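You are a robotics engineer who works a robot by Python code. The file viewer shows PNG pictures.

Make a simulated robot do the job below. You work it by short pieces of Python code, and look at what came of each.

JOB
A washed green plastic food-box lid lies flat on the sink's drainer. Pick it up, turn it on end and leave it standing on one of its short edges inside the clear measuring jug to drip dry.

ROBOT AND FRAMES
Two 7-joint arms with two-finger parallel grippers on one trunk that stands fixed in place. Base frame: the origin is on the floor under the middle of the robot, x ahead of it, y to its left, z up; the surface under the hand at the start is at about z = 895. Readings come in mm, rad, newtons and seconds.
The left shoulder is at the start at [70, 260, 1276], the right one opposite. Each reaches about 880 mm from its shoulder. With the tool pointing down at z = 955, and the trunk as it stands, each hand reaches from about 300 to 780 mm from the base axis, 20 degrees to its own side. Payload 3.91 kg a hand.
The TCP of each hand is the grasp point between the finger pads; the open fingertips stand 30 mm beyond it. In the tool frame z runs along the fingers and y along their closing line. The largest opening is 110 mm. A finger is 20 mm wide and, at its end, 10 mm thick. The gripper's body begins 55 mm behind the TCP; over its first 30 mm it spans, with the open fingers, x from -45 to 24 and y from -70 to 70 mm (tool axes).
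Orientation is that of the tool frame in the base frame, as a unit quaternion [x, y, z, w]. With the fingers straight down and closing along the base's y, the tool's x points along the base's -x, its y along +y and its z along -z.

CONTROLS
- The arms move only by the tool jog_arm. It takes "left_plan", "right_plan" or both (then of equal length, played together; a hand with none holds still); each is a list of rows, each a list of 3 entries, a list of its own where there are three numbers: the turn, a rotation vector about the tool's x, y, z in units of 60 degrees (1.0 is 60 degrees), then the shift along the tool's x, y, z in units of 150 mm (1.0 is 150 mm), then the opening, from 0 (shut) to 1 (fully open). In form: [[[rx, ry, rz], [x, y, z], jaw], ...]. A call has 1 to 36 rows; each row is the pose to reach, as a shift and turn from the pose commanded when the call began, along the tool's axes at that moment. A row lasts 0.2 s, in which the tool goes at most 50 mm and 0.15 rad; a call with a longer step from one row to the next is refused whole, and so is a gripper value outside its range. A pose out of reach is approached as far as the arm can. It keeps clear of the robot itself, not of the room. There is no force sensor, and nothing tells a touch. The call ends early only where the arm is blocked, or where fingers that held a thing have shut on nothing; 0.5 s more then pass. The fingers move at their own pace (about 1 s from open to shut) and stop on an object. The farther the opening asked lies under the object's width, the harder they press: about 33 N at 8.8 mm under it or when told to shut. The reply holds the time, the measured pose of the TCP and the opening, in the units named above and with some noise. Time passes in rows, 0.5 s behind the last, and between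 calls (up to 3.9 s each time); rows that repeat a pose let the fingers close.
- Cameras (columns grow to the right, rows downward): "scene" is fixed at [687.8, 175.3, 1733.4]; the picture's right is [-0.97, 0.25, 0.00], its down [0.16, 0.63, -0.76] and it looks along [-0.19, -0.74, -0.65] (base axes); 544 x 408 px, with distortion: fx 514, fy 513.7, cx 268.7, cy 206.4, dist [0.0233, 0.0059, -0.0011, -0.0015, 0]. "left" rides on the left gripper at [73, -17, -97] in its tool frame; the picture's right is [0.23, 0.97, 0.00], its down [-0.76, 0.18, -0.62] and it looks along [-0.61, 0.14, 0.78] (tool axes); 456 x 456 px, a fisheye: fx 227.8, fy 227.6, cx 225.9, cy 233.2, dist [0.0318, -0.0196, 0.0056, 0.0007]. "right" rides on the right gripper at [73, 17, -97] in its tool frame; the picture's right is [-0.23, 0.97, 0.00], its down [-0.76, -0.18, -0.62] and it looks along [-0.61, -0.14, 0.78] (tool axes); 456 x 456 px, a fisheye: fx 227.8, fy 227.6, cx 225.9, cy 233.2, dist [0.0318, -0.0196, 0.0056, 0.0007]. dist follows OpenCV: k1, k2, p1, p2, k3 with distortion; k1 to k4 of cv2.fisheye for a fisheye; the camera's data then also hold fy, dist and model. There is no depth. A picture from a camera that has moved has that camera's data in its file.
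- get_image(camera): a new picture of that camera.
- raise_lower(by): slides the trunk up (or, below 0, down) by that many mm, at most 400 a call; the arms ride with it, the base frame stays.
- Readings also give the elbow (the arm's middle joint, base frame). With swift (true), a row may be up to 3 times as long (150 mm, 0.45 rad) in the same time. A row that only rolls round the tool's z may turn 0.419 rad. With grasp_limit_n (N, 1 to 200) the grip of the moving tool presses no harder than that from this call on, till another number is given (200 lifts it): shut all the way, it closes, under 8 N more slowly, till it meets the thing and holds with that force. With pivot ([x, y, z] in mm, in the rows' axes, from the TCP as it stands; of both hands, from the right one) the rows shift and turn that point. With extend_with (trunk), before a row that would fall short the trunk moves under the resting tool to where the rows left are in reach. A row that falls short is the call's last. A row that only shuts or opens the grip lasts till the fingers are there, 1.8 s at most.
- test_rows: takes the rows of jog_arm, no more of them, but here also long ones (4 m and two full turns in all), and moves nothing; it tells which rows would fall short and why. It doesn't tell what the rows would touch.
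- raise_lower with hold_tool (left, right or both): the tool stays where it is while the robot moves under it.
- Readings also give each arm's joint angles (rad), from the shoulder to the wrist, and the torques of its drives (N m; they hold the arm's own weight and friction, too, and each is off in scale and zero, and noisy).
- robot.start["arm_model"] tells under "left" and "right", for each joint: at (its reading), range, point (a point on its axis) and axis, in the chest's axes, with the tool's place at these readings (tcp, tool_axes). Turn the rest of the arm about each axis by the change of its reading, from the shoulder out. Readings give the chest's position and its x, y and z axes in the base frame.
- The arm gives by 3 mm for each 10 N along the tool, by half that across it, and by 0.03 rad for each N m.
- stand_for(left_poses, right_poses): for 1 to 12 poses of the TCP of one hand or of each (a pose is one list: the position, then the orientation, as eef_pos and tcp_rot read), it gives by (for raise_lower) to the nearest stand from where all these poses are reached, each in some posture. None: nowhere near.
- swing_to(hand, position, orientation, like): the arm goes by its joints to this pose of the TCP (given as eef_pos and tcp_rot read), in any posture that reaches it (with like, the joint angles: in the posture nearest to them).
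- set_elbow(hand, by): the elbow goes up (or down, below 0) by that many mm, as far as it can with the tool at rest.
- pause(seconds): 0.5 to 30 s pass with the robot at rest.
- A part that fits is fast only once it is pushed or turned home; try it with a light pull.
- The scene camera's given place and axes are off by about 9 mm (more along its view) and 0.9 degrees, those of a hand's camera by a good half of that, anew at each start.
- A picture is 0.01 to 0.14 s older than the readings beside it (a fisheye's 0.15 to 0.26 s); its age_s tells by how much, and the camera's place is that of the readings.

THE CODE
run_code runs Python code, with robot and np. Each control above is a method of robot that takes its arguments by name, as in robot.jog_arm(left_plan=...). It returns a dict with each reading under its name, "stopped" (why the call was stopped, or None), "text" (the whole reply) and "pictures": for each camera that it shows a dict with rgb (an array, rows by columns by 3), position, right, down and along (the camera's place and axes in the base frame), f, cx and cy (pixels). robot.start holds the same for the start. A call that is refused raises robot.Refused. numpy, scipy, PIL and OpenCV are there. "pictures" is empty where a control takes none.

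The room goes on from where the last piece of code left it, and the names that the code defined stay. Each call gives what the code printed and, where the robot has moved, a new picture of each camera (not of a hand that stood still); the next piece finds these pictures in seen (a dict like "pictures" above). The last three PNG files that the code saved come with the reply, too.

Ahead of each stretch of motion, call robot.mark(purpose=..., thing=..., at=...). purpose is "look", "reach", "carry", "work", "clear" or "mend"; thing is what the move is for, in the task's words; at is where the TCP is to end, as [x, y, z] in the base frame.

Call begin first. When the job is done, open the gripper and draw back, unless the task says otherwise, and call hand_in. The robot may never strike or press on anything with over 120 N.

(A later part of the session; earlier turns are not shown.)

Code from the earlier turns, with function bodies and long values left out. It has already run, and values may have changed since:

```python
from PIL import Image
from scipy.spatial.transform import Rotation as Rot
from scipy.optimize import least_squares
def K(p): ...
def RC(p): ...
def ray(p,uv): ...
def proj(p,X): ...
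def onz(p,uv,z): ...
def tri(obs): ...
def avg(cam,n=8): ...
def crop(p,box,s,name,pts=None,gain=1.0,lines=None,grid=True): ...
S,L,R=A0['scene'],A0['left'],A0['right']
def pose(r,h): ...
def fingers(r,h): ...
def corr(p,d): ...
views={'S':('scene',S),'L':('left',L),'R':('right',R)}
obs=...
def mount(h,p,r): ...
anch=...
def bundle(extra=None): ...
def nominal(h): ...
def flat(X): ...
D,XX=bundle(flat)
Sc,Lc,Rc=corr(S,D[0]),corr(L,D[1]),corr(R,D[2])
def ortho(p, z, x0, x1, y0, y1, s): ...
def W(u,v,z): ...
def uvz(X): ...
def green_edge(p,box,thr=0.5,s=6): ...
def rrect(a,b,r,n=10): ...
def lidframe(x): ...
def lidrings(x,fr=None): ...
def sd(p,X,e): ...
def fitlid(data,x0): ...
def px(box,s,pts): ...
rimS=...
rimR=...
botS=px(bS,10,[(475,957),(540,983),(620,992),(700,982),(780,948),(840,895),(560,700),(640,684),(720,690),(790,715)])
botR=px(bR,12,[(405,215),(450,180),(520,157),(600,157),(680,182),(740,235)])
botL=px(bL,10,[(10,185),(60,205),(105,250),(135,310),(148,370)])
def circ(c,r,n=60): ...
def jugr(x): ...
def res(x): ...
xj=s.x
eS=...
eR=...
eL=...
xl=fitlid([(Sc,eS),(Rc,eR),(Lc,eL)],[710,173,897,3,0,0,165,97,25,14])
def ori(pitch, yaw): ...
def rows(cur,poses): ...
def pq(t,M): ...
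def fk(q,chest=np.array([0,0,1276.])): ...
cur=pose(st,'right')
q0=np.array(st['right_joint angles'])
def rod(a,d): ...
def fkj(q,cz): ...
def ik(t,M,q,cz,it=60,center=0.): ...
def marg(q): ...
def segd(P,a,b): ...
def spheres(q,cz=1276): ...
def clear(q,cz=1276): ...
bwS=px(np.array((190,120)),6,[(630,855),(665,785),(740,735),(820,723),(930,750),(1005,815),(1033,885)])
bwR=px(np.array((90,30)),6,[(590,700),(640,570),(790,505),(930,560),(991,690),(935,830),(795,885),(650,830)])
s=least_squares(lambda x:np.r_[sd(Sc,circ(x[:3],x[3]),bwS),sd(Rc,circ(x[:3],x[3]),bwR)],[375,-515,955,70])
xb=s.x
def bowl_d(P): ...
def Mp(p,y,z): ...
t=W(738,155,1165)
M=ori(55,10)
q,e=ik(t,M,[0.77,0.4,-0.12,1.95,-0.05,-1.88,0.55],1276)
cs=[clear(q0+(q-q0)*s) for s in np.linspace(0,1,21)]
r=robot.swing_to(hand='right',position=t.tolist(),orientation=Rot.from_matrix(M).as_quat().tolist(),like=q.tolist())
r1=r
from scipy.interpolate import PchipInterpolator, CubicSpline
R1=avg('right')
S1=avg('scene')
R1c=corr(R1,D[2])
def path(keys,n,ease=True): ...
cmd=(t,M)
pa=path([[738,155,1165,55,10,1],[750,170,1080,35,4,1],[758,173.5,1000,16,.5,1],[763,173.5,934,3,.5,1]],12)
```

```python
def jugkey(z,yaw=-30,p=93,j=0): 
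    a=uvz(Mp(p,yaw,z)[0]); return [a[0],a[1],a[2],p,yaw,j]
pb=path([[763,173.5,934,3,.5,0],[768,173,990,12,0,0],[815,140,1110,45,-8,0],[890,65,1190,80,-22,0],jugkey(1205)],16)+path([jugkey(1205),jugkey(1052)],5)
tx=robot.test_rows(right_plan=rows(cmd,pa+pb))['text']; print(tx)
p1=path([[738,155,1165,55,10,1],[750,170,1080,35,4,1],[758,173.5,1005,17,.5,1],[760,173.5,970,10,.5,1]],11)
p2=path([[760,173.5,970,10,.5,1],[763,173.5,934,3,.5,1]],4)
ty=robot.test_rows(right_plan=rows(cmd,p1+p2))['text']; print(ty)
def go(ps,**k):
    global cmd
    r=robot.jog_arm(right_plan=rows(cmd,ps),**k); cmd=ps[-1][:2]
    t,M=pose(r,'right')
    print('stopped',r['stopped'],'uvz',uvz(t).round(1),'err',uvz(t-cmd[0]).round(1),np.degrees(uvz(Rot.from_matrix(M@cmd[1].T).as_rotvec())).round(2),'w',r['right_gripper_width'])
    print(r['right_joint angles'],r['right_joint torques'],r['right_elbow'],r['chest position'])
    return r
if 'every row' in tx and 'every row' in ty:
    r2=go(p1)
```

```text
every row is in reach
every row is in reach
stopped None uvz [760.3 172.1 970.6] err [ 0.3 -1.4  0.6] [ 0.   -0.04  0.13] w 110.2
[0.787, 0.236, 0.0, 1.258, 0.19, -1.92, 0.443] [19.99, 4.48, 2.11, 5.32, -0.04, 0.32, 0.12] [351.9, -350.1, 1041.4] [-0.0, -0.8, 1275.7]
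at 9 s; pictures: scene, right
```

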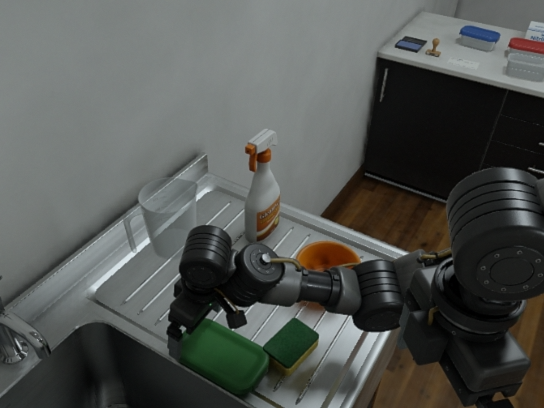

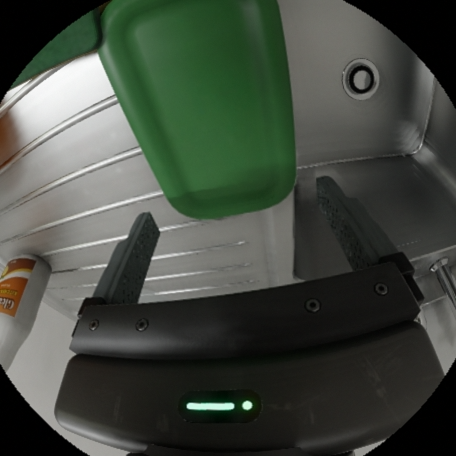

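```python
R2=avg('right'); S2=avg('scene'); R2c=corr(R2,D[2])
crop(R2c,(70,0,350,300),4,'a.png',gain=1.7,lines=lidrings(xl)[::3],pts=proj(R2c,list(XX.values())))
crop(R2c,(140,150,330,300),7,'b.png',gain=1.7)
crop(corr(S2,D[0]),(150,280,290,400),8,'c.png',gain=2,lines=fingers(r2,'right'))
```

```text
at 9 s; pictures: a.png, b.png, c.png
```

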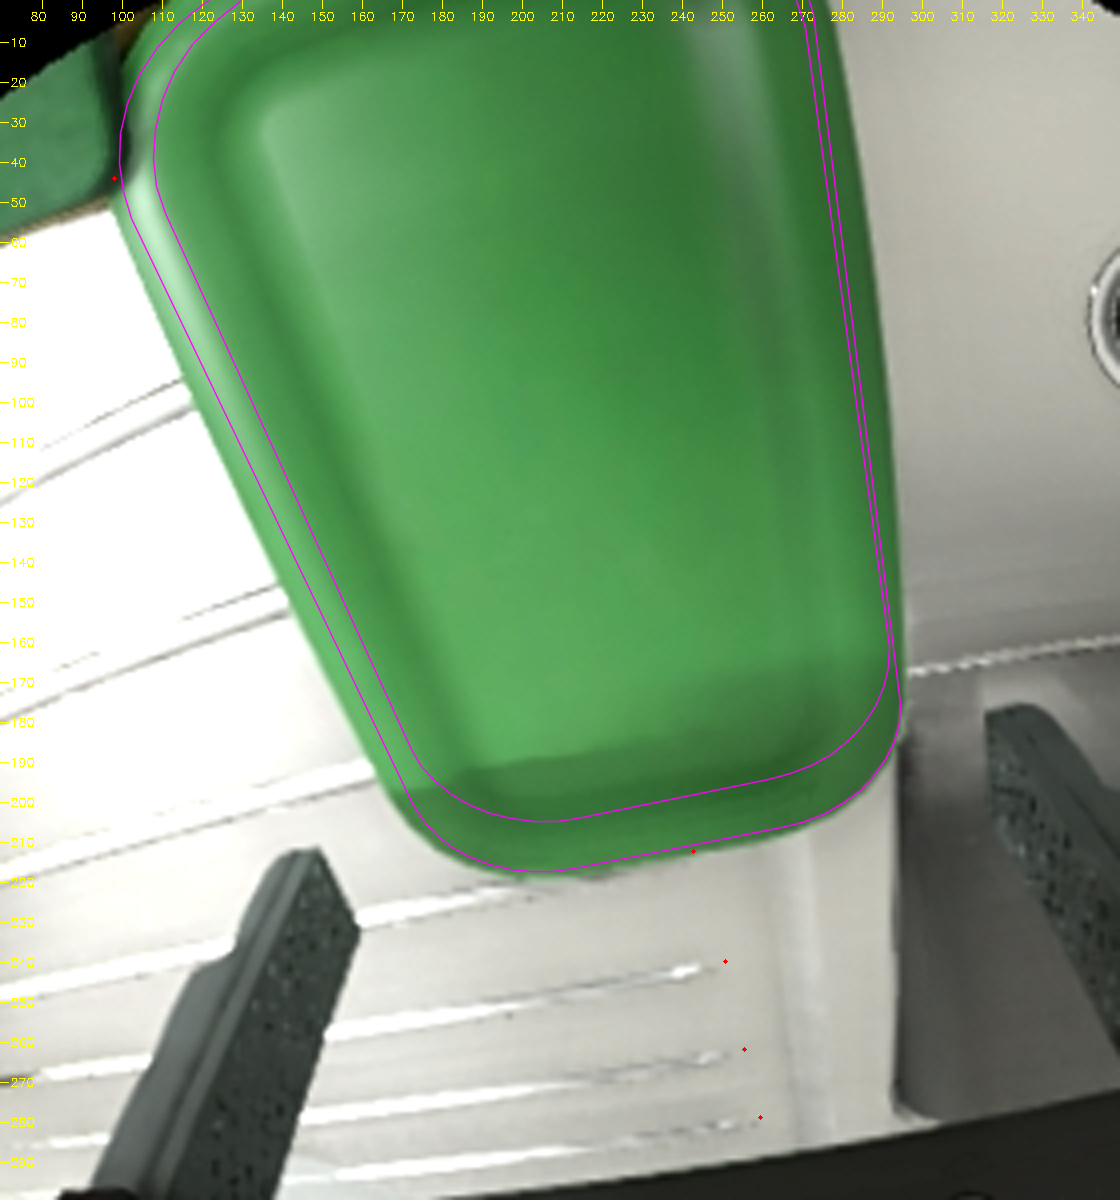

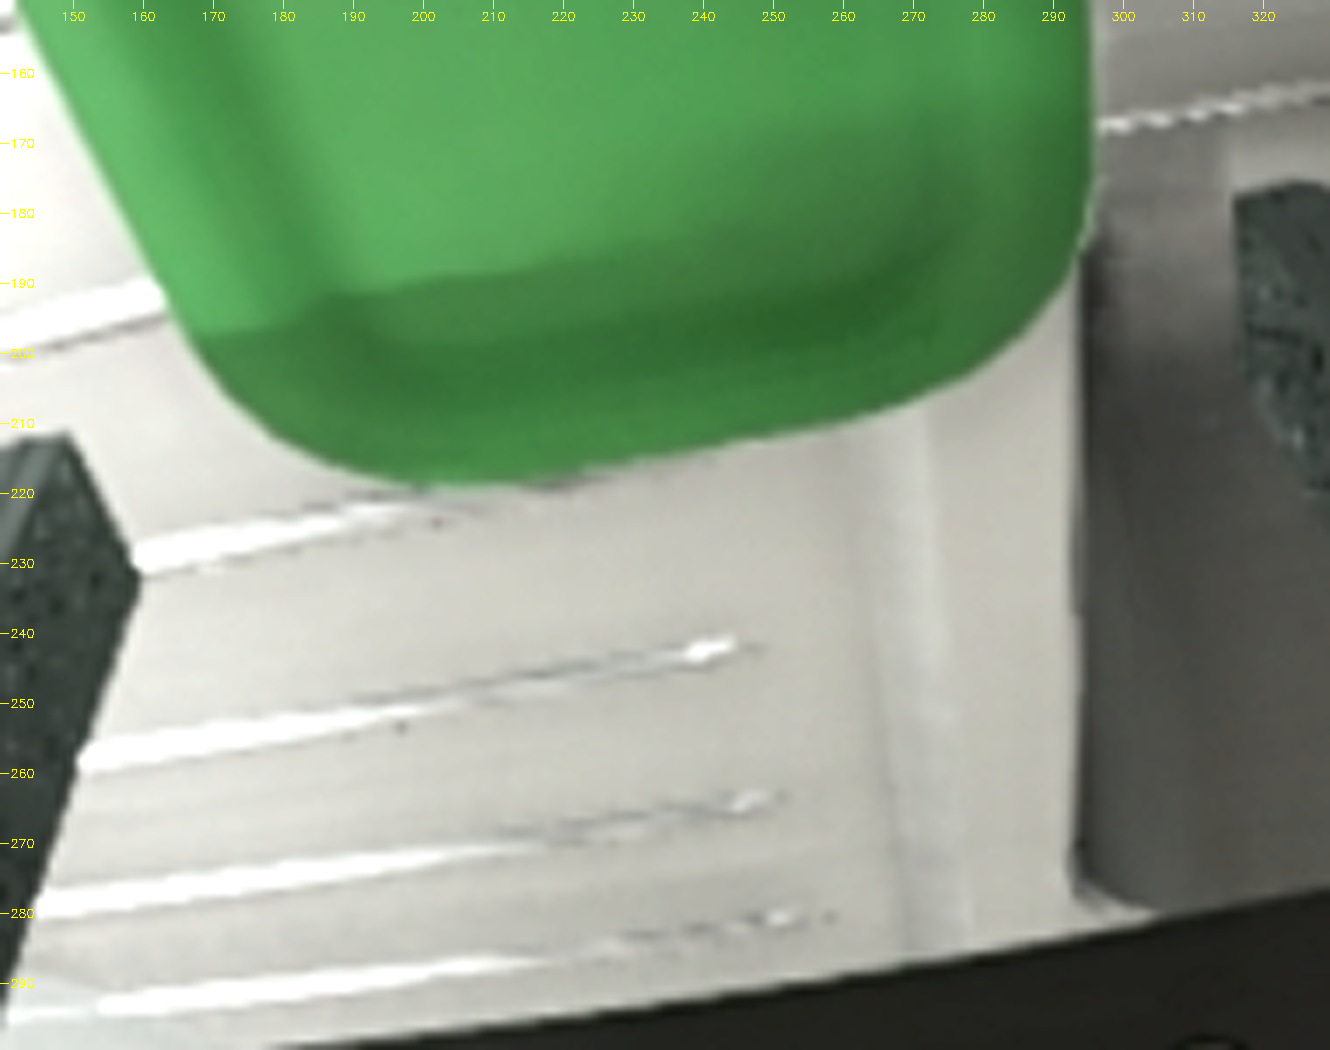

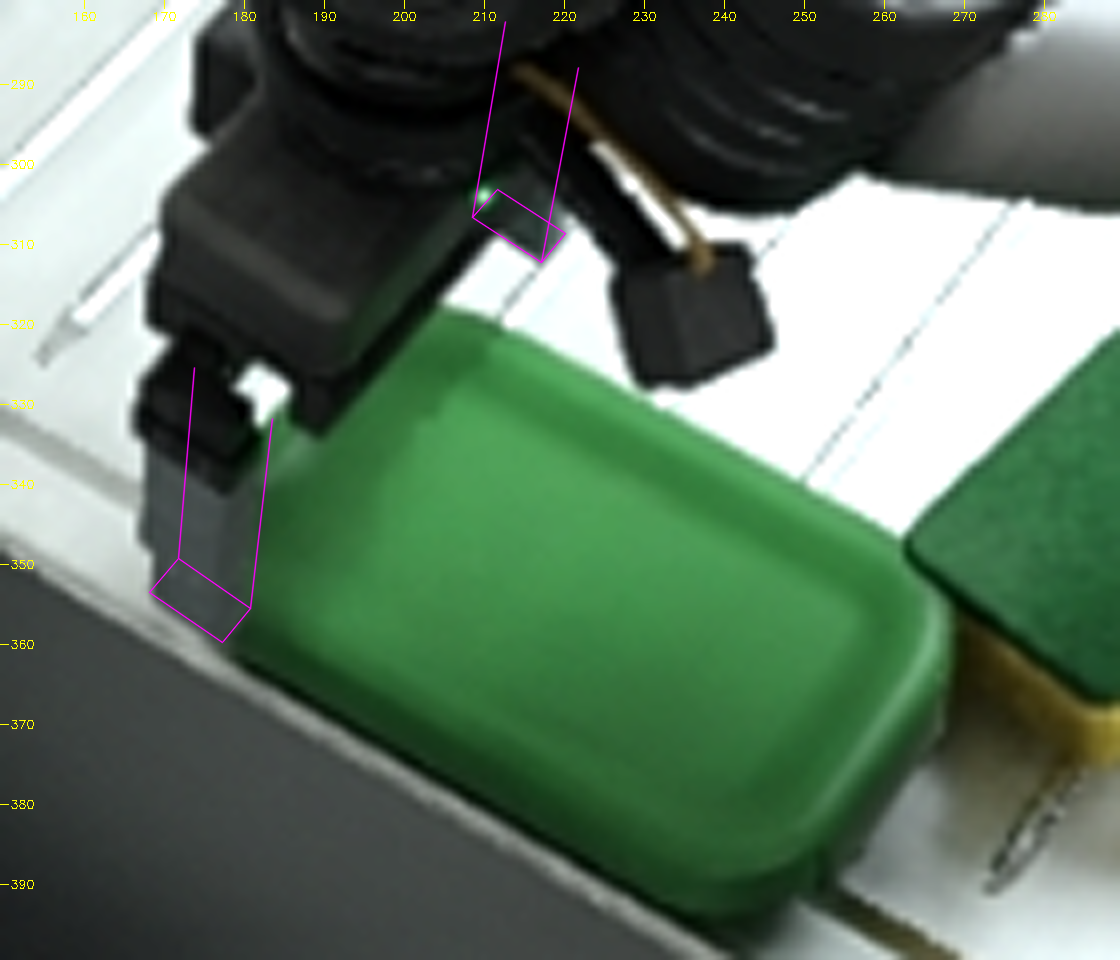

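```python
views['R1']=('right',R1); views['R2']=('right',R2)
obs['n4']+=[('R1',(203,10))]; obs['n3']+=[('R1',(204.5,33.7)),('R2',(249,241.7))]
obs['n2']+=[('R1',(205,52.3)),('R2',(254,262.8))]; obs['n1']+=[('R1',(206,69)),('R2',(258.5,280.3))]
obs['backtop']+=[('R1',(38.3,178.5))]; obs['handle']+=[('R1',(155.5,111.5))]
obs['drain']+=[('R2',(361.5,78.5))]
obs['f1']=[('S',(230.7,201)),('R1',(24.5,131.3))]
obs['n10']=[o for o in obs['n10'] if o[0]!='R']
anch+=[('S',r1,'right',(-1,-1,0),(205.7,220)),('S',r1,'right',(1,-1,0),(212.3,228.7)),('S',r1,'right',(-1,1,0),(172,266)),('S',r1,'right',(1,1,1),(176.7,279.3))]
D,XX=bundle(flat)
Sc,Lc,Rc,R1c,R2c=corr(S,D[0]),corr(L,D[1]),corr(R,D[2]),corr(R1,D[2]),corr(R2,D[2])
eR2=green_edge(R2,(90,0,310,230)); eR2=eR2[(eR2[:,1]>3)&~((eR2[:,0]<130)&(eR2[:,1]<56))][::4]
eR1=green_edge(R1,(140,0,245,20)); eR1=eR1[eR1[:,1]>1.5][::5]
xl=fitlid([(Sc,eS),(Rc,eR),(Lc,eL),(R2c,eR2),(R1c,eR1)],xl)
b1=np.array((20,70))
rim1=px(b1,8,[(560,907),(650,911),(750,902),(850,880),(940,845),(990,810),(1002,780),(975,748),(900,733),(800,735),(700,750),(600,775)])
bot1=px(b1,8,[(490,250),(530,195),(600,158),(700,138),(790,142),(865,172),(903,215)])
side1=px(b1,8,[(478,380),(470,550),(464,700),(918,340),(940,480),(968,630)])
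def res(x):
    a,b=jugr(x)
    return np.r_[sd(Sc,a,rimS),sd(Rc,a,rimR),sd(Sc,b,botS),sd(Rc,b,botR),sd(Lc,b,botL),sd(R1c,a,rim1),sd(R1c,b,bot1)]
s=least_squares(res,xj); xj=s.x; print(xj.round(1),s.fun.std())
def dense(o): return np.vstack([np.linspace(a,b,8) for a,b in zip(o[:-1],o[1:])])
crop(R2c,(70,0,350,300),4,'a.png',gain=1.7,lines=[dense(o) for o in lidrings(xl)[:2]],pts=eR2)
crop(R1c,(20,70,180,200),8,'b.png',gain=1.5,lines=jugr(xj))
for z in (895,900,905):
    print(z,'step top',uvz(onz(Sc,[(140,328.5)],z)).round(1),uvz(onz(R1c,[(223.5,35)],z)).round(1),uvz(onz(R2c,[(275,245)],z)).round(1),uvz(onz(Rc,[(260,259.5)],z)).round(1))
```

```text
spA [ 475.5 -418.1  926.1] [[-0.3, 0.2], [-0.1, 0.1], [-0.1, -0.5]]
spB [ 442.4 -369.5  925.4] [[0.2, 0.1], [0.2, 0.4], [-0.6, -0.1]]
spC [ 514.4 -319.5  926. ] [[0.0, 0.0], [-0.2, 0.3], [0.3, -0.1]]
spD [ 547.9 -367.1  925.8] [[-0.1, 0.2], [0.2, 0.3], [-0.4, -0.7]]
n10 [ 512.7 -265.5  894.5] [[-0.1, 0.1], [-0.1, -0.2]]
n9 [ 545.3 -297.3  894.6] [[-0.3, 0.1], [0.0, -0.6]]
n4 [ 703.9 -453.6  894.5] [[-0.0, 0.5], [0.7, 0.6], [-0.5, 0.2]]
n3 [ 735.7 -486.3  894.5] [[0.4, -0.8], [-0.1, 0.9], [-1.0, 0.0], [1.8, -0.3]]
n2 [ 766.4 -517.1  894.5] [[0.7, -0.2], [-1.0, -0.9], [0.4, 0.8], [-0.3, 0.3], [1.2, -0.1]]
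n1 [ 799.1 -549.5  894.5] [[0.6, -0.4], [-1.6, -1.2], [0.8, 1.4], [-0.0, 0.4], [0.5, -0.3]]
f10 [ 236.2 -544.2  894.5] [[0.1, -0.2], [0.1, 0.1]]
f9 [ 268.5 -574.6  894.5] [[-0.0, -0.3], [0.2, -0.0]]
f6 [ 365.1 -668.   894.5] [[-0.3, -0.0], [0.0, -0.3]]
f5 [ 396.2 -700.3  894.5] [[-0.3, -0.0], [-0.0, -0.3]]
corner [ 135.9 -526.7  900.9] [[-0.4, -0.0], [0.1, -0.4]]
backtop [ 564.  -947.5  962.8] [[-0.0, -0.4], [0.3, -0.9], [0.2, 0.1]]
drain [ 864.9 -227.3  616.3] [[-0.2, 0.9], [0.1, 0.1], [-0.1, -0.2]]
corner2 [814.8 156.9 919.7] [[0.0, -0.2], [-0.1, 0.2]]
lemon [ 441.5 -694.   927.2] [[-0.0, -0.0], [0.0, -0.0]]
trig [ 501.9 -671.5 1093.6] [[0.3, 1.0], [-0.4, 0.8]]
handle [ 764.4 -662.9  929. ] [[0.3, 1.1], [-0.6, 0.3], [-0.2, 0.1], [0.1, 0.2]]
f1 [ 526.1 -823.2  894.5] [[-0.5, 0.5], [-0.5, 0.3]]
right [ 0.5 -1.5  0.6 -0.6  0.1  0.2  0.1  0.9] [-0.7 -0.6 -0.2 -0.4  0.2  0.3 -0.1  0.8]
left [ 0.5 -0.2  0.2 -0.3  0.4  0.1  0.1  0.7] [ 0.  -0.3  0.1 -0.  -0.2  0.3 -0.3  0. ]
anch [ 1.4 -0.5]
anch [ 0.2 -0.4]
anch [ 0.6 -0.7]
anch [-0.6 -0.5]
anch [ 0.3 -0.4]
anch [-0.4  0.2]
anch [-0.5  0.2]
anch [-0.1 -0.6]
anch [-0.7 -0.1]
[[-0.3373 -1.9839 17.0474  0.0032  0.0051 -0.0276]
 [ 2.3955 -1.474   4.151   0.0014  0.0026 -0.0026]
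 [-3.6239 -2.979  -1.477  -0.0074 -0.0043 -0.005 ]] [ 29.2   9.5  55.6  22.5 -64.4  46.1  25.2]
[708.2 172.  905.3  -1.1  -0.2   0.4 167.3  97.5  31.7  19.3] 0.6884921160148997
[ 975.4  -14.2 1041.6   59.5  974.4  -13.9  899.    50.5] 0.31709014670337976
895 step top [[880.4 200.3 895. ]] [[871.5 204.6 895. ]] [[877.2 202.6 895. ]] [[893.3 206.6 895. ]]
900 step top [[877.3 202.7 900. ]] [[866.6 203.6 900. ]] [[870.6 202.1 900. ]] [[889.5 203.  900. ]]
905 step top [[874.2 205.1 905. ]] [[861.7 202.5 905. ]] [[863.9 201.6 905. ]] [[885.7 199.4 905. ]]
at 9 s; pictures: a.png, b.png
```

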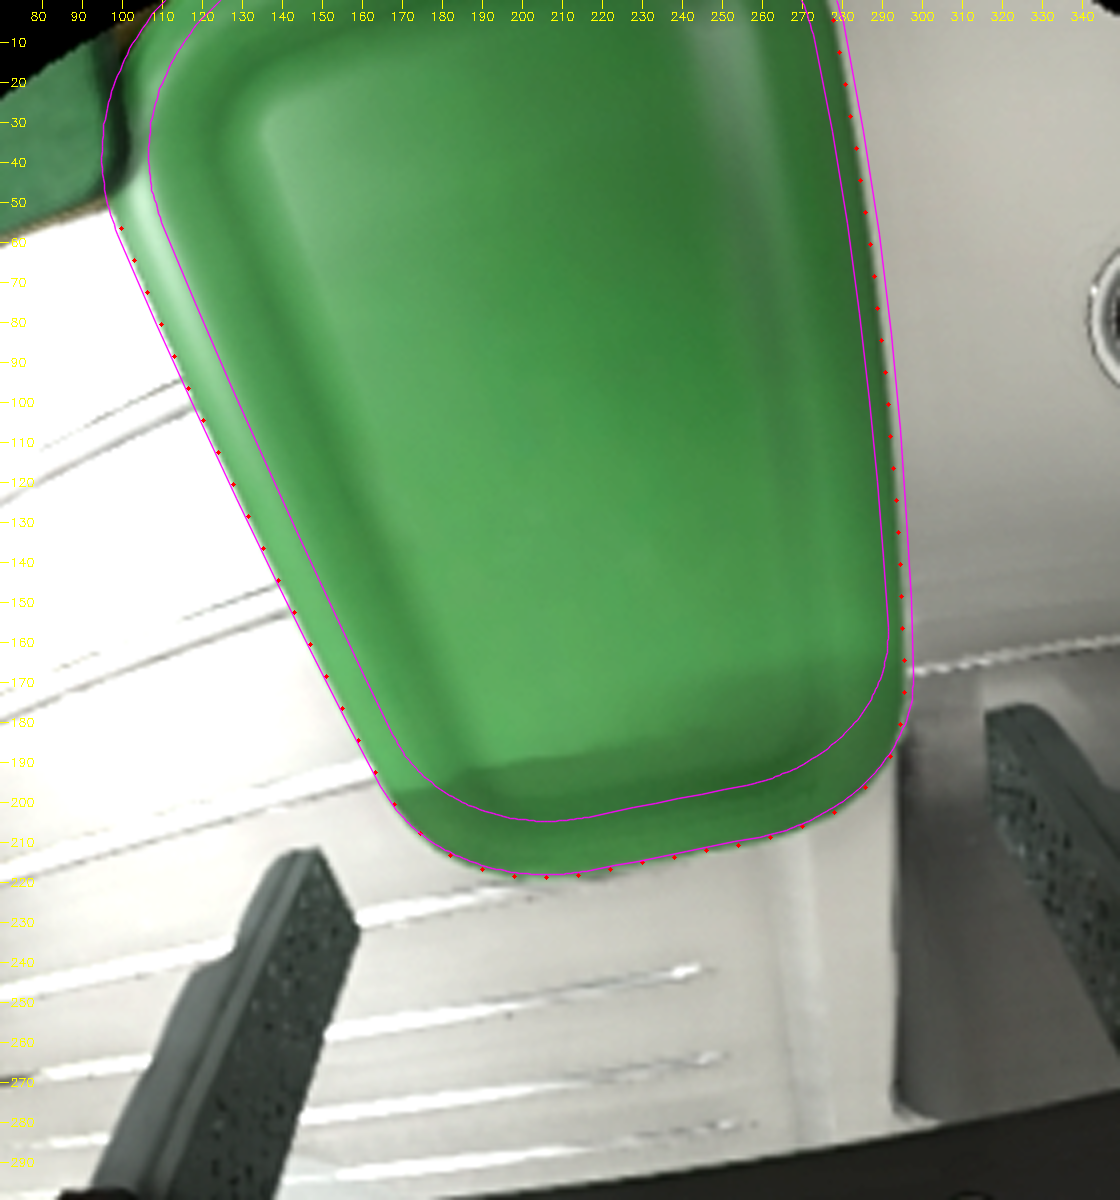

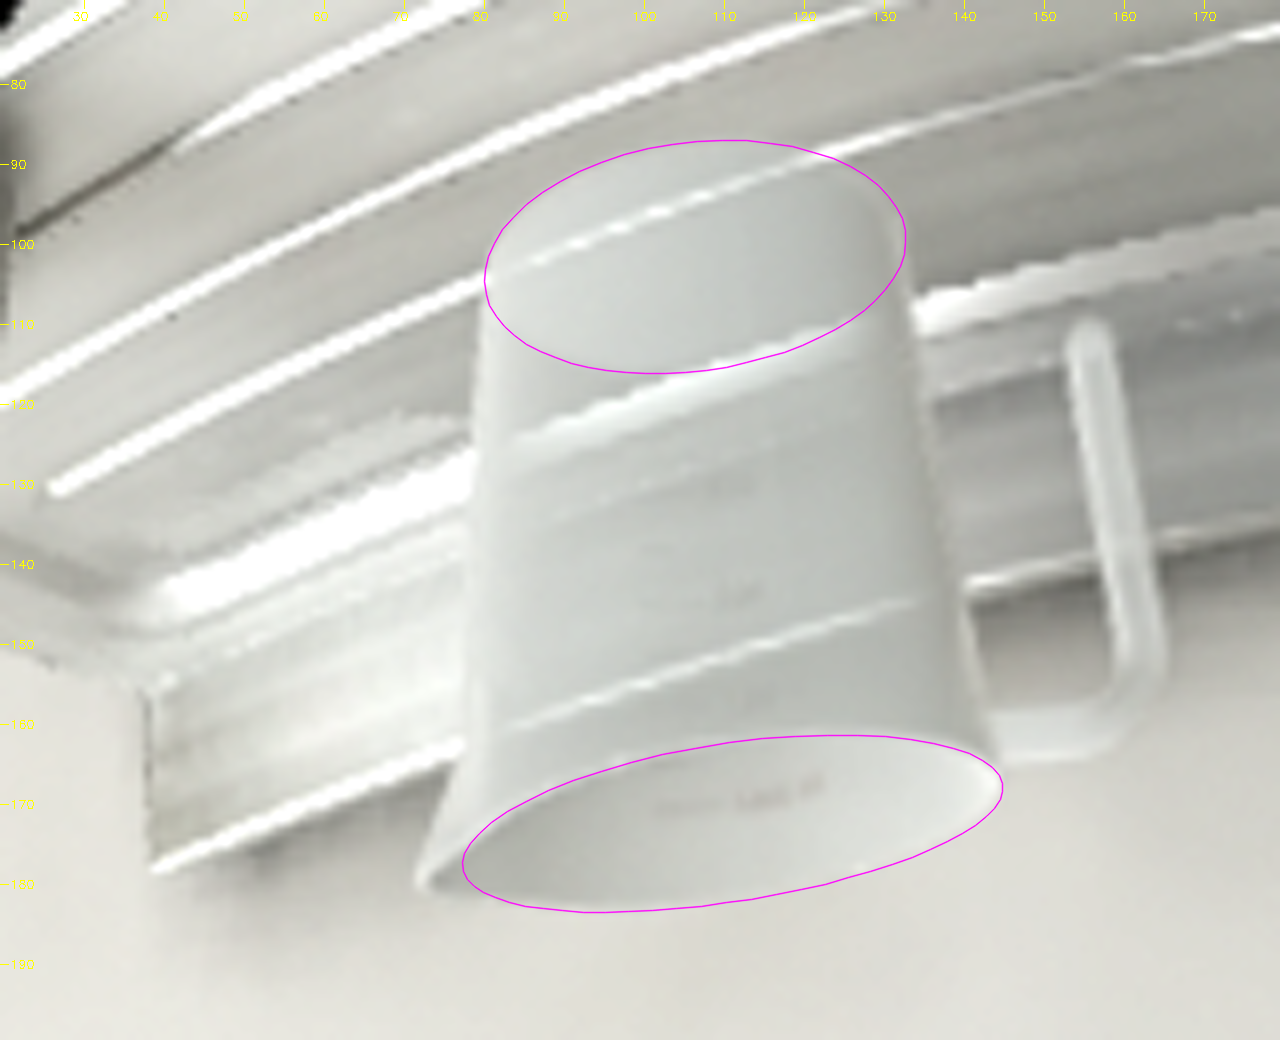

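```python
p2=path([[760,173.5,970,10,.5,1],[760,173,934.3,3,.4,1]],4)
p2.append((p2[-1][0],p2[-1][1],0.))
robot.mark(purpose='reach',thing='green plastic food-box lid',at=p2[-1][0].tolist())
r3=go(p2)
R3=avg('right'); R3c=corr(R3,D[2])
crop(R3c,(50,0,400,300),3,'a.png',gain=1.7,lines=[dense(o) for o in lidrings(xl)[:2]])
```

```text
stopped None uvz [758.9 173.7 935.4] err [-1.1  0.7  1.1] [-0.13 -0.02  0.29] w 97.1
[0.813, 0.206, 0.072, 1.1, 0.185, -1.888, 0.401] [20.95, 4.55, 1.37, 5.47, -0.03, 0.03, 0.07] [360.1, -341.0, 1044.4] [0.2, -0.7, 1275.7]
at 12 s; pictures: scene, right, a.png
```

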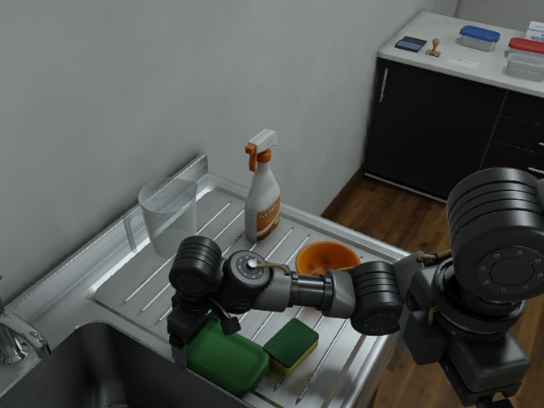

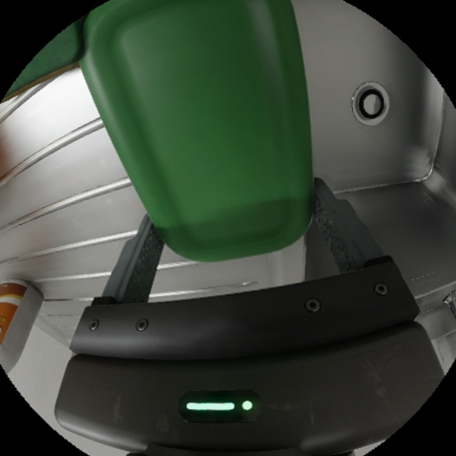

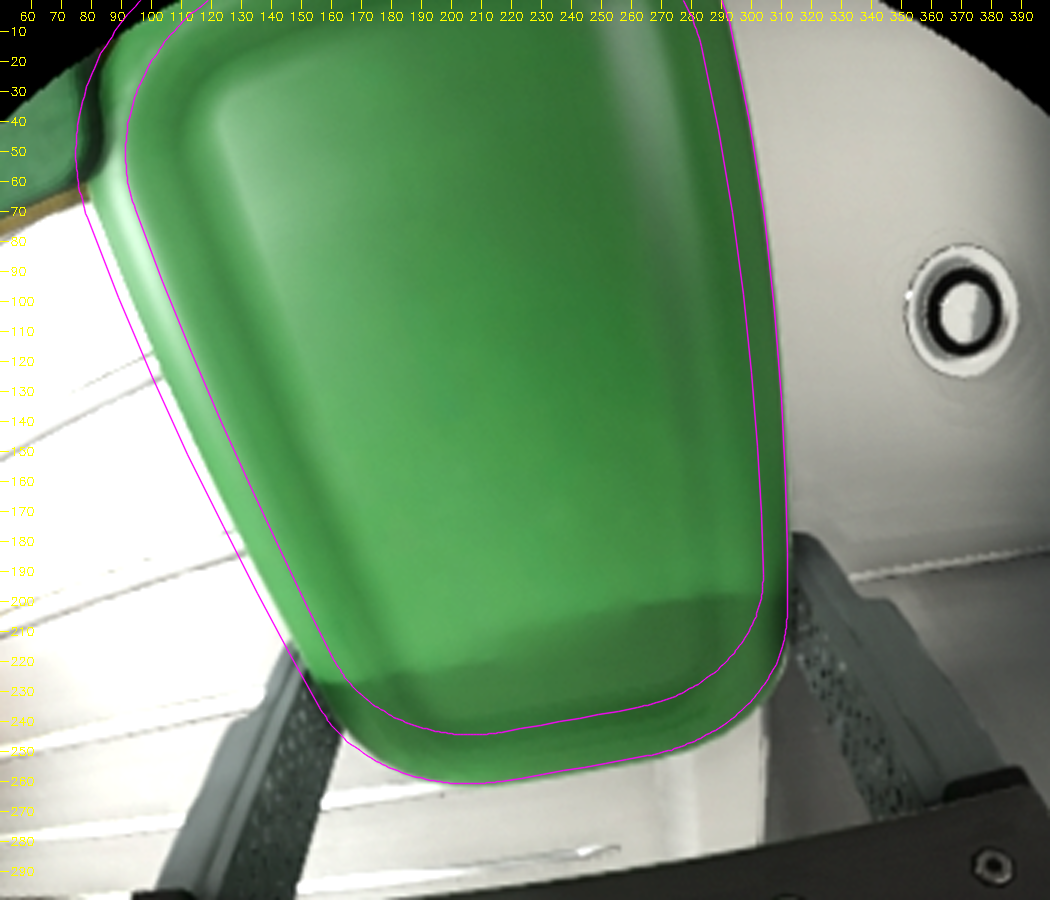

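```python
S3=avg('scene')
def side(ps,box,s,name,gain):
    ims=[]
    for p in ps:
        crop(p,box,s,'tmp.jpg',gain=gain); ims.append(np.array(Image.open('tmp.jpg')))
    Image.fromarray(np.hstack(ims)).save(name)
side([R2,R3],(75,190,185,315),7,'a.png',2.2)
side([R2,R3],(295,160,410,285),7,'b.png',2.2)
crop(corr(S3,D[0]),(150,290,290,405),8,'c.png',gain=2.5,lines=fingers(r3,'right'))
```

```text
at 12 s; pictures: a.png, b.png, c.png
```

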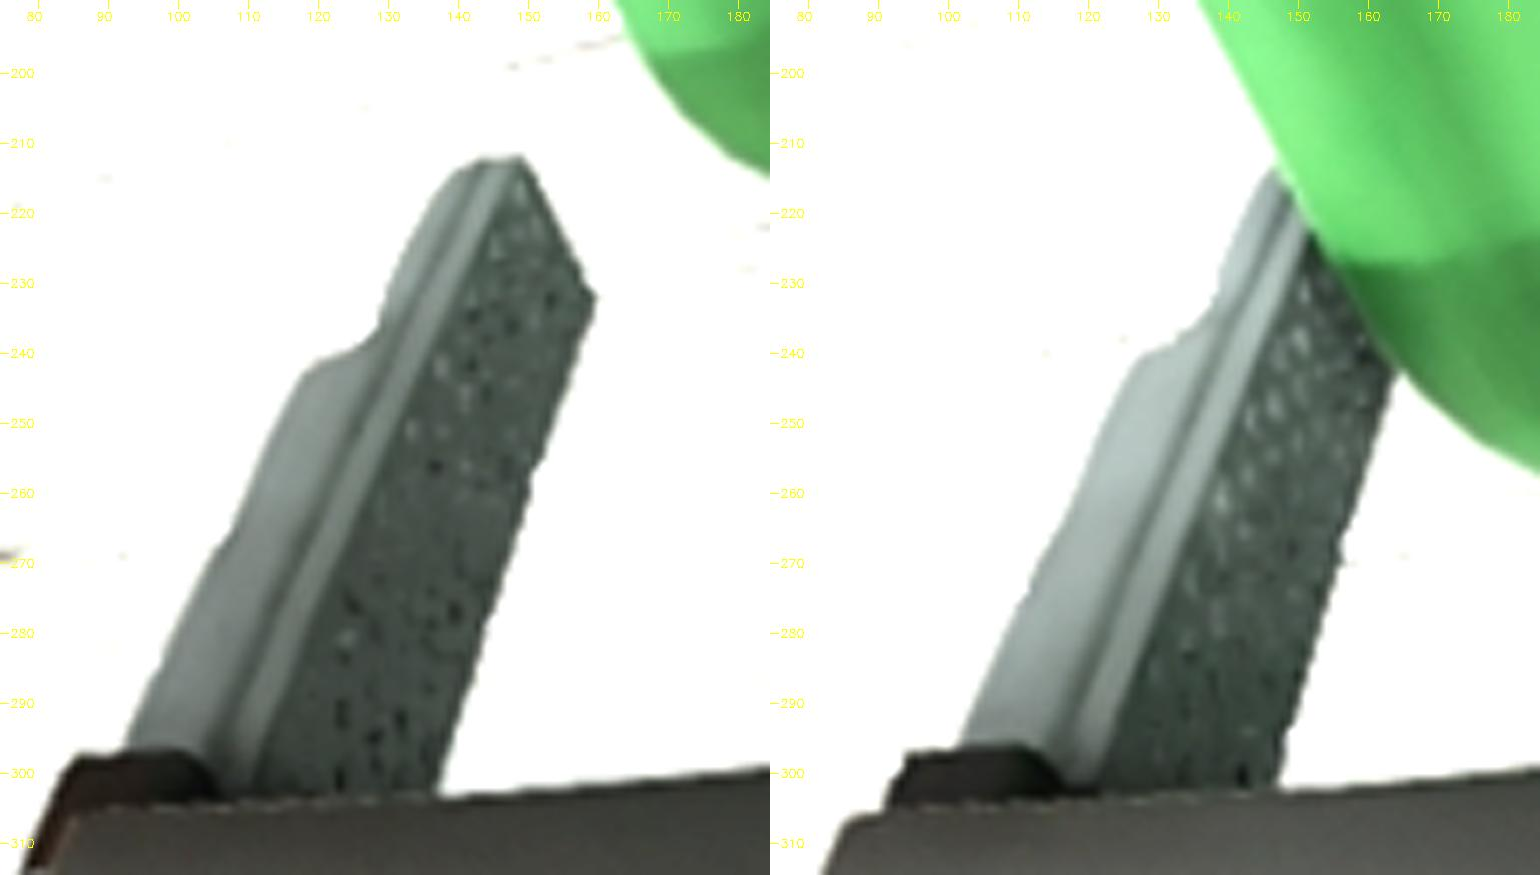

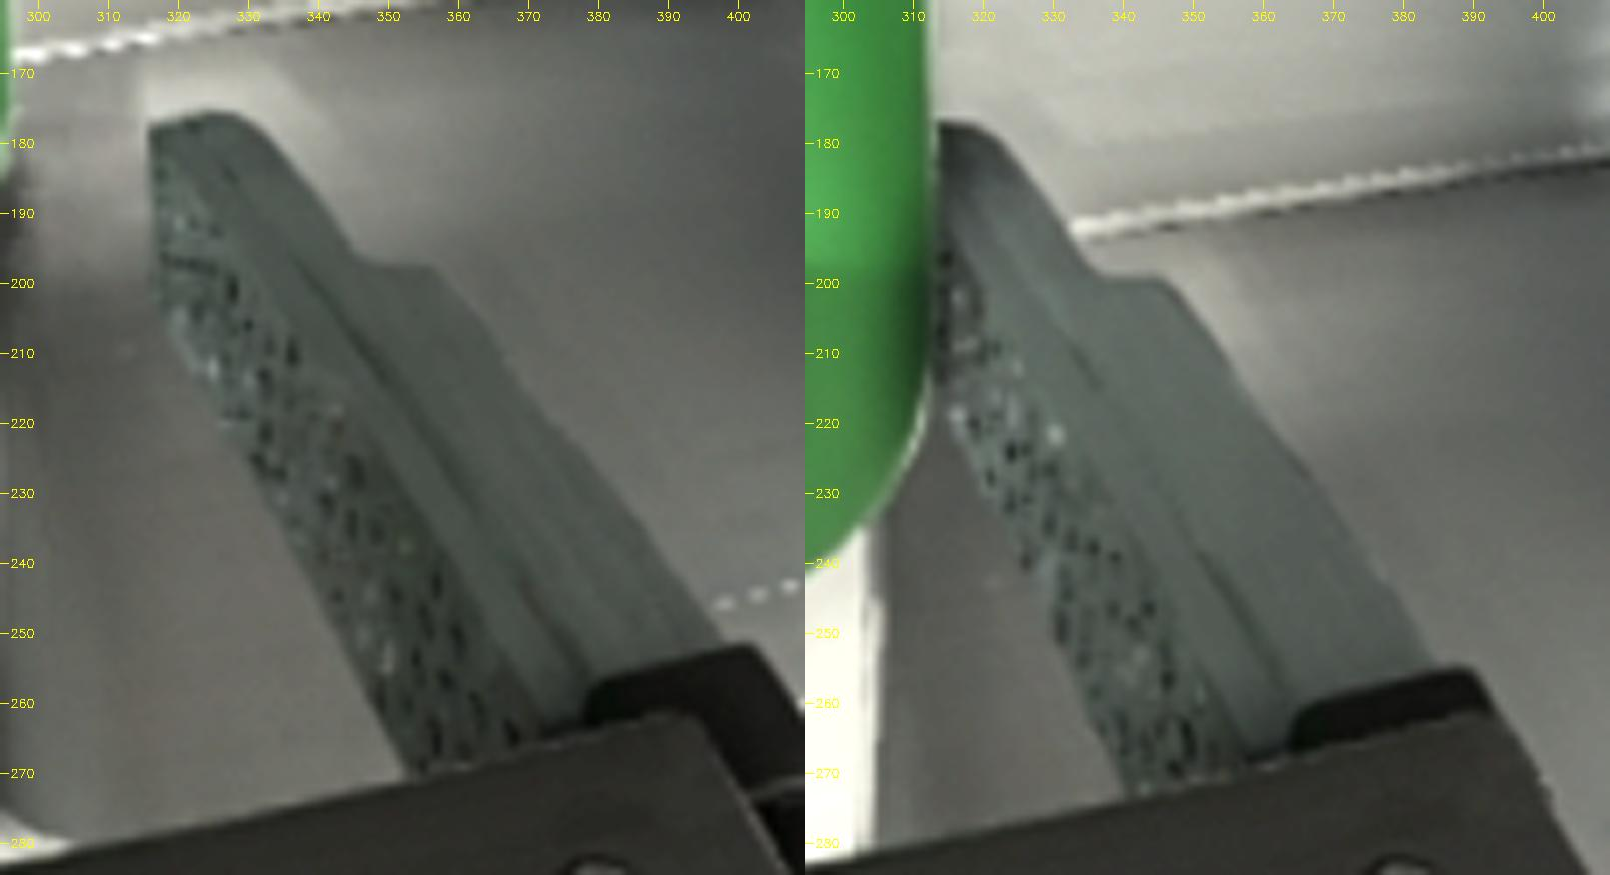

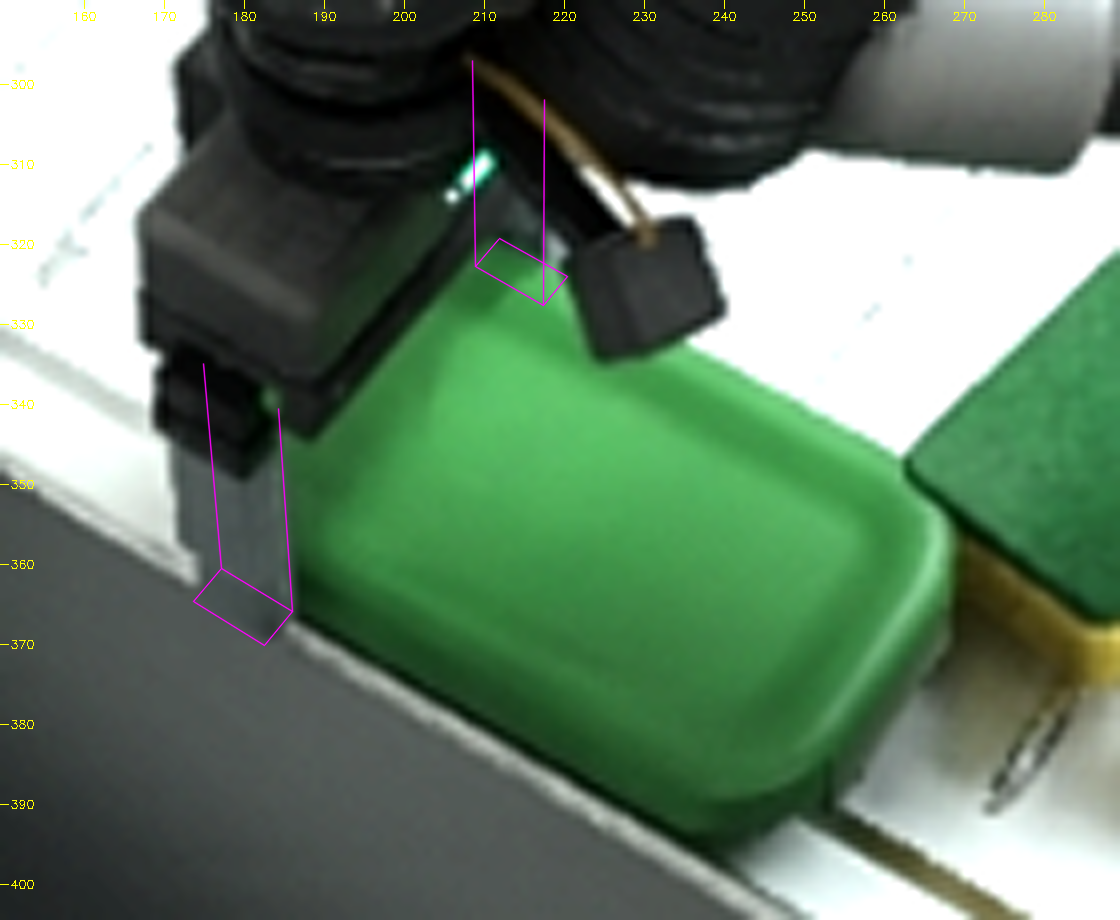

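```python
t3,M3=pose(r3,'right')
c,Ml=lidframe(xl); cT=M3.T@(c+Ml[:,2]*8.5-t3); print('lid centre in tool',cT.round(1)); cT[1]=0
lidT=(np.vstack(lidrings(xl))-t3)@M3; lidT[:,1]-=lidT[:,1].mean()
flapT=(np.array([W(u,v,895) for u in (622,794) for v in (148,196)])-t3)@M3
JC=np.array([975.2,-14.2])
def jugkey(zb,yaw=-30,p=93,j=0):
    M=ori(p,yaw); a=uvz(W(*JC,zb+83.5)-M@cT); return [a[0],a[1],a[2],p,yaw,j]
keys=[[760,173,934.3,3,.4,0],[772,174,968,6,.4,0],[792,166,1040,24,-2,0],[835,125,1135,58,-14,0],[895,60,1195,84,-26,0],jugkey(1064)]
pc=path(keys,20); q=np.array(r3['right_joint angles'])
for t,M,j in pc:
    X=uvz(t+np.vstack([lidT,flapT])@M.T); rr=np.hypot(*(X[:,:2]-JC).T)
    dj=np.hypot(np.maximum(rr-60,0),np.maximum(X[:,2]-1042,0)).min()
    q,e=ik(t,M,q,1276)
    print(uvz(t).round(),'low %.0f umin %.0f jug %.0f'%(X[:,2].min(),X[:,0].min(),dj),q.round(2),clear(q)[0].round())
pd_=path([jugkey(1064),jugkey(922)],8)
print(robot.test_rows(right_plan=rows(cmd,pc+pd_))['text'])
```

```text
lid centre in tool [51.8 -1.  18.9]
[765. 174. 947.] low 905 umin 628 jug 177 [ 0.83  0.22  0.07  1.1   0.18 -1.9   0.4 ] [209. 212. 145. 199.  75.]
[771. 174. 964.] low 918 umin 636 jug 172 [ 0.85  0.23  0.05  1.12  0.18 -1.91  0.41] [209. 205. 144. 199.  76.]
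[776. 174. 982.] low 929 umin 643 jug 167 [ 0.86  0.24  0.02  1.16  0.18 -1.92  0.42] [208. 198. 146. 199.  75.]
[ 781.  172. 1001.] low 939 umin 651 jug 161 [ 0.85  0.27 -0.02  1.23  0.18 -1.92  0.45] [207. 192. 145. 203.  70.]
[ 786.  169. 1021.] low 946 umin 660 jug 154 [ 0.84  0.3  -0.08  1.31  0.19 -1.91  0.49] [204. 187. 138. 208.  62.]
[ 792.  166. 1041.] low 954 umin 672 jug 145 [ 0.84  0.34 -0.15  1.38  0.2  -1.89  0.54] [200. 182. 131. 214.  55.]
[ 800.  161. 1061.] low 962 umin 686 jug 134 [ 0.84  0.39 -0.22  1.43  0.2  -1.86  0.61] [195. 178. 124. 214.  49.]
[ 807.  154. 1081.] low 970 umin 703 jug 124 [ 0.85  0.46 -0.33  1.48  0.21 -1.84  0.7 ] [189. 171. 119. 210.  45.]
[ 816.  145. 1100.] low 979 umin 722 jug 119 [ 0.87  0.55 -0.45  1.52  0.22 -1.81  0.81] [176. 160. 115. 203.  49.]
[ 825.  135. 1119.] low 989 umin 743 jug 120 [ 0.92  0.63 -0.6   1.54  0.22 -1.8   0.94] [156. 150. 113. 199.  62.]
[ 836.  124. 1136.] low 1000 umin 765 jug 122 [ 0.99  0.71 -0.76  1.54  0.21 -1.78  1.07] [140. 138. 112. 199.  83.]
[ 847.  112. 1153.] low 1013 umin 789 jug 125 [ 1.08  0.78 -0.94  1.53  0.19 -1.77  1.2 ] [127. 125. 113. 203. 109.]
[ 860.   98. 1171.] low 1028 umin 814 jug 101 [ 1.18  0.83 -1.12  1.51  0.17 -1.77  1.32] [122. 113. 116. 212. 137.]
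[ 873.   83. 1185.] low 1042 umin 837 jug 72 [ 1.29  0.86 -1.29  1.47  0.14 -1.77  1.43] [122. 104. 120. 225. 161.]
[ 888.   68. 1193.] low 1051 umin 859 jug 42 [ 1.36  0.88 -1.43  1.42  0.12 -1.75  1.52] [119.  97. 120. 242. 179.]
[ 902.   52. 1196.] low 1055 umin 879 jug 18 [ 1.42  0.9  -1.54  1.37  0.11 -1.72  1.58] [110.  87. 117. 262. 189.]
[ 918.   36. 1197.] low 1057 umin 898 jug 15 [ 1.45  0.9  -1.62  1.32  0.11 -1.69  1.63] [100.  77. 113. 265. 190.]
[ 933.   20. 1198.] low 1059 umin 916 jug 17 [ 1.48  0.91 -1.69  1.26  0.11 -1.65  1.66] [ 90.  71. 104. 266. 191.]
[ 946.    7. 1198.] low 1060 umin 931 jug 18 [ 1.49  0.91 -1.73  1.21  0.11 -1.61  1.68] [ 84.  68.  85. 266. 190.]
[ 957.   -3. 1198.] low 1061 umin 942 jug 19 [ 1.5   0.91 -1.75  1.17  0.12 -1.57  1.69] [ 80.  67.  71. 267. 190.]
every row is in reach
at 12 s; pictures: scene
```

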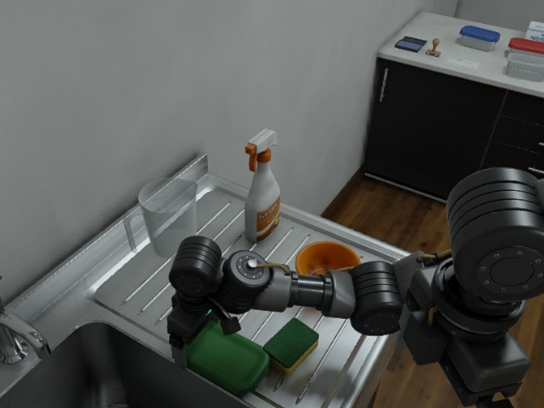

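```python
keys=[[760,173,934.3,3,.4,0],[772,174,968,6,.4,0],[792,166,1040,24,-2,0],[835,125,1140,58,-14,0],[895,60,1204,84,-26,0],jugkey(1064)]
pc=path(keys,20)
robot.mark(purpose='carry',thing='green plastic food-box lid',at=W(*jugkey(922)[:3]).tolist())
r4=go(pc)
R4=avg('right'); S4=avg('scene'); R4c=corr(R4,D[2]); S4c=corr(S4,D[0])
def held(r):
    t,M=pose(r,'right'); return [dense(t+o@M.T) for o in np.split(lidT,4)[:2]]
crop(S4c,(90,50,290,270),5,'a.png',gain=1.8,lines=held(r4)+list(jugr(xj))+fingers(r4,'right'))
side([R3,R4],(50,0,400,300),2,'b.png',1.6)
```

```text
stopped None uvz [ 956.1   -3.  1199.3] err [-0.4  0.4  1. ] [0.03 0.12 0.06] w 97.1
[1.496, 0.915, -1.754, 1.171, 0.131, -1.574, 1.681] [20.26, 0.9, 11.27, -0.28, 0.74, 0.1, 0.05] [324.4, -538.8, 1250.3] [0.1, -0.6, 1275.7]
at 16 s; pictures: scene, right, a.png, b.png
```

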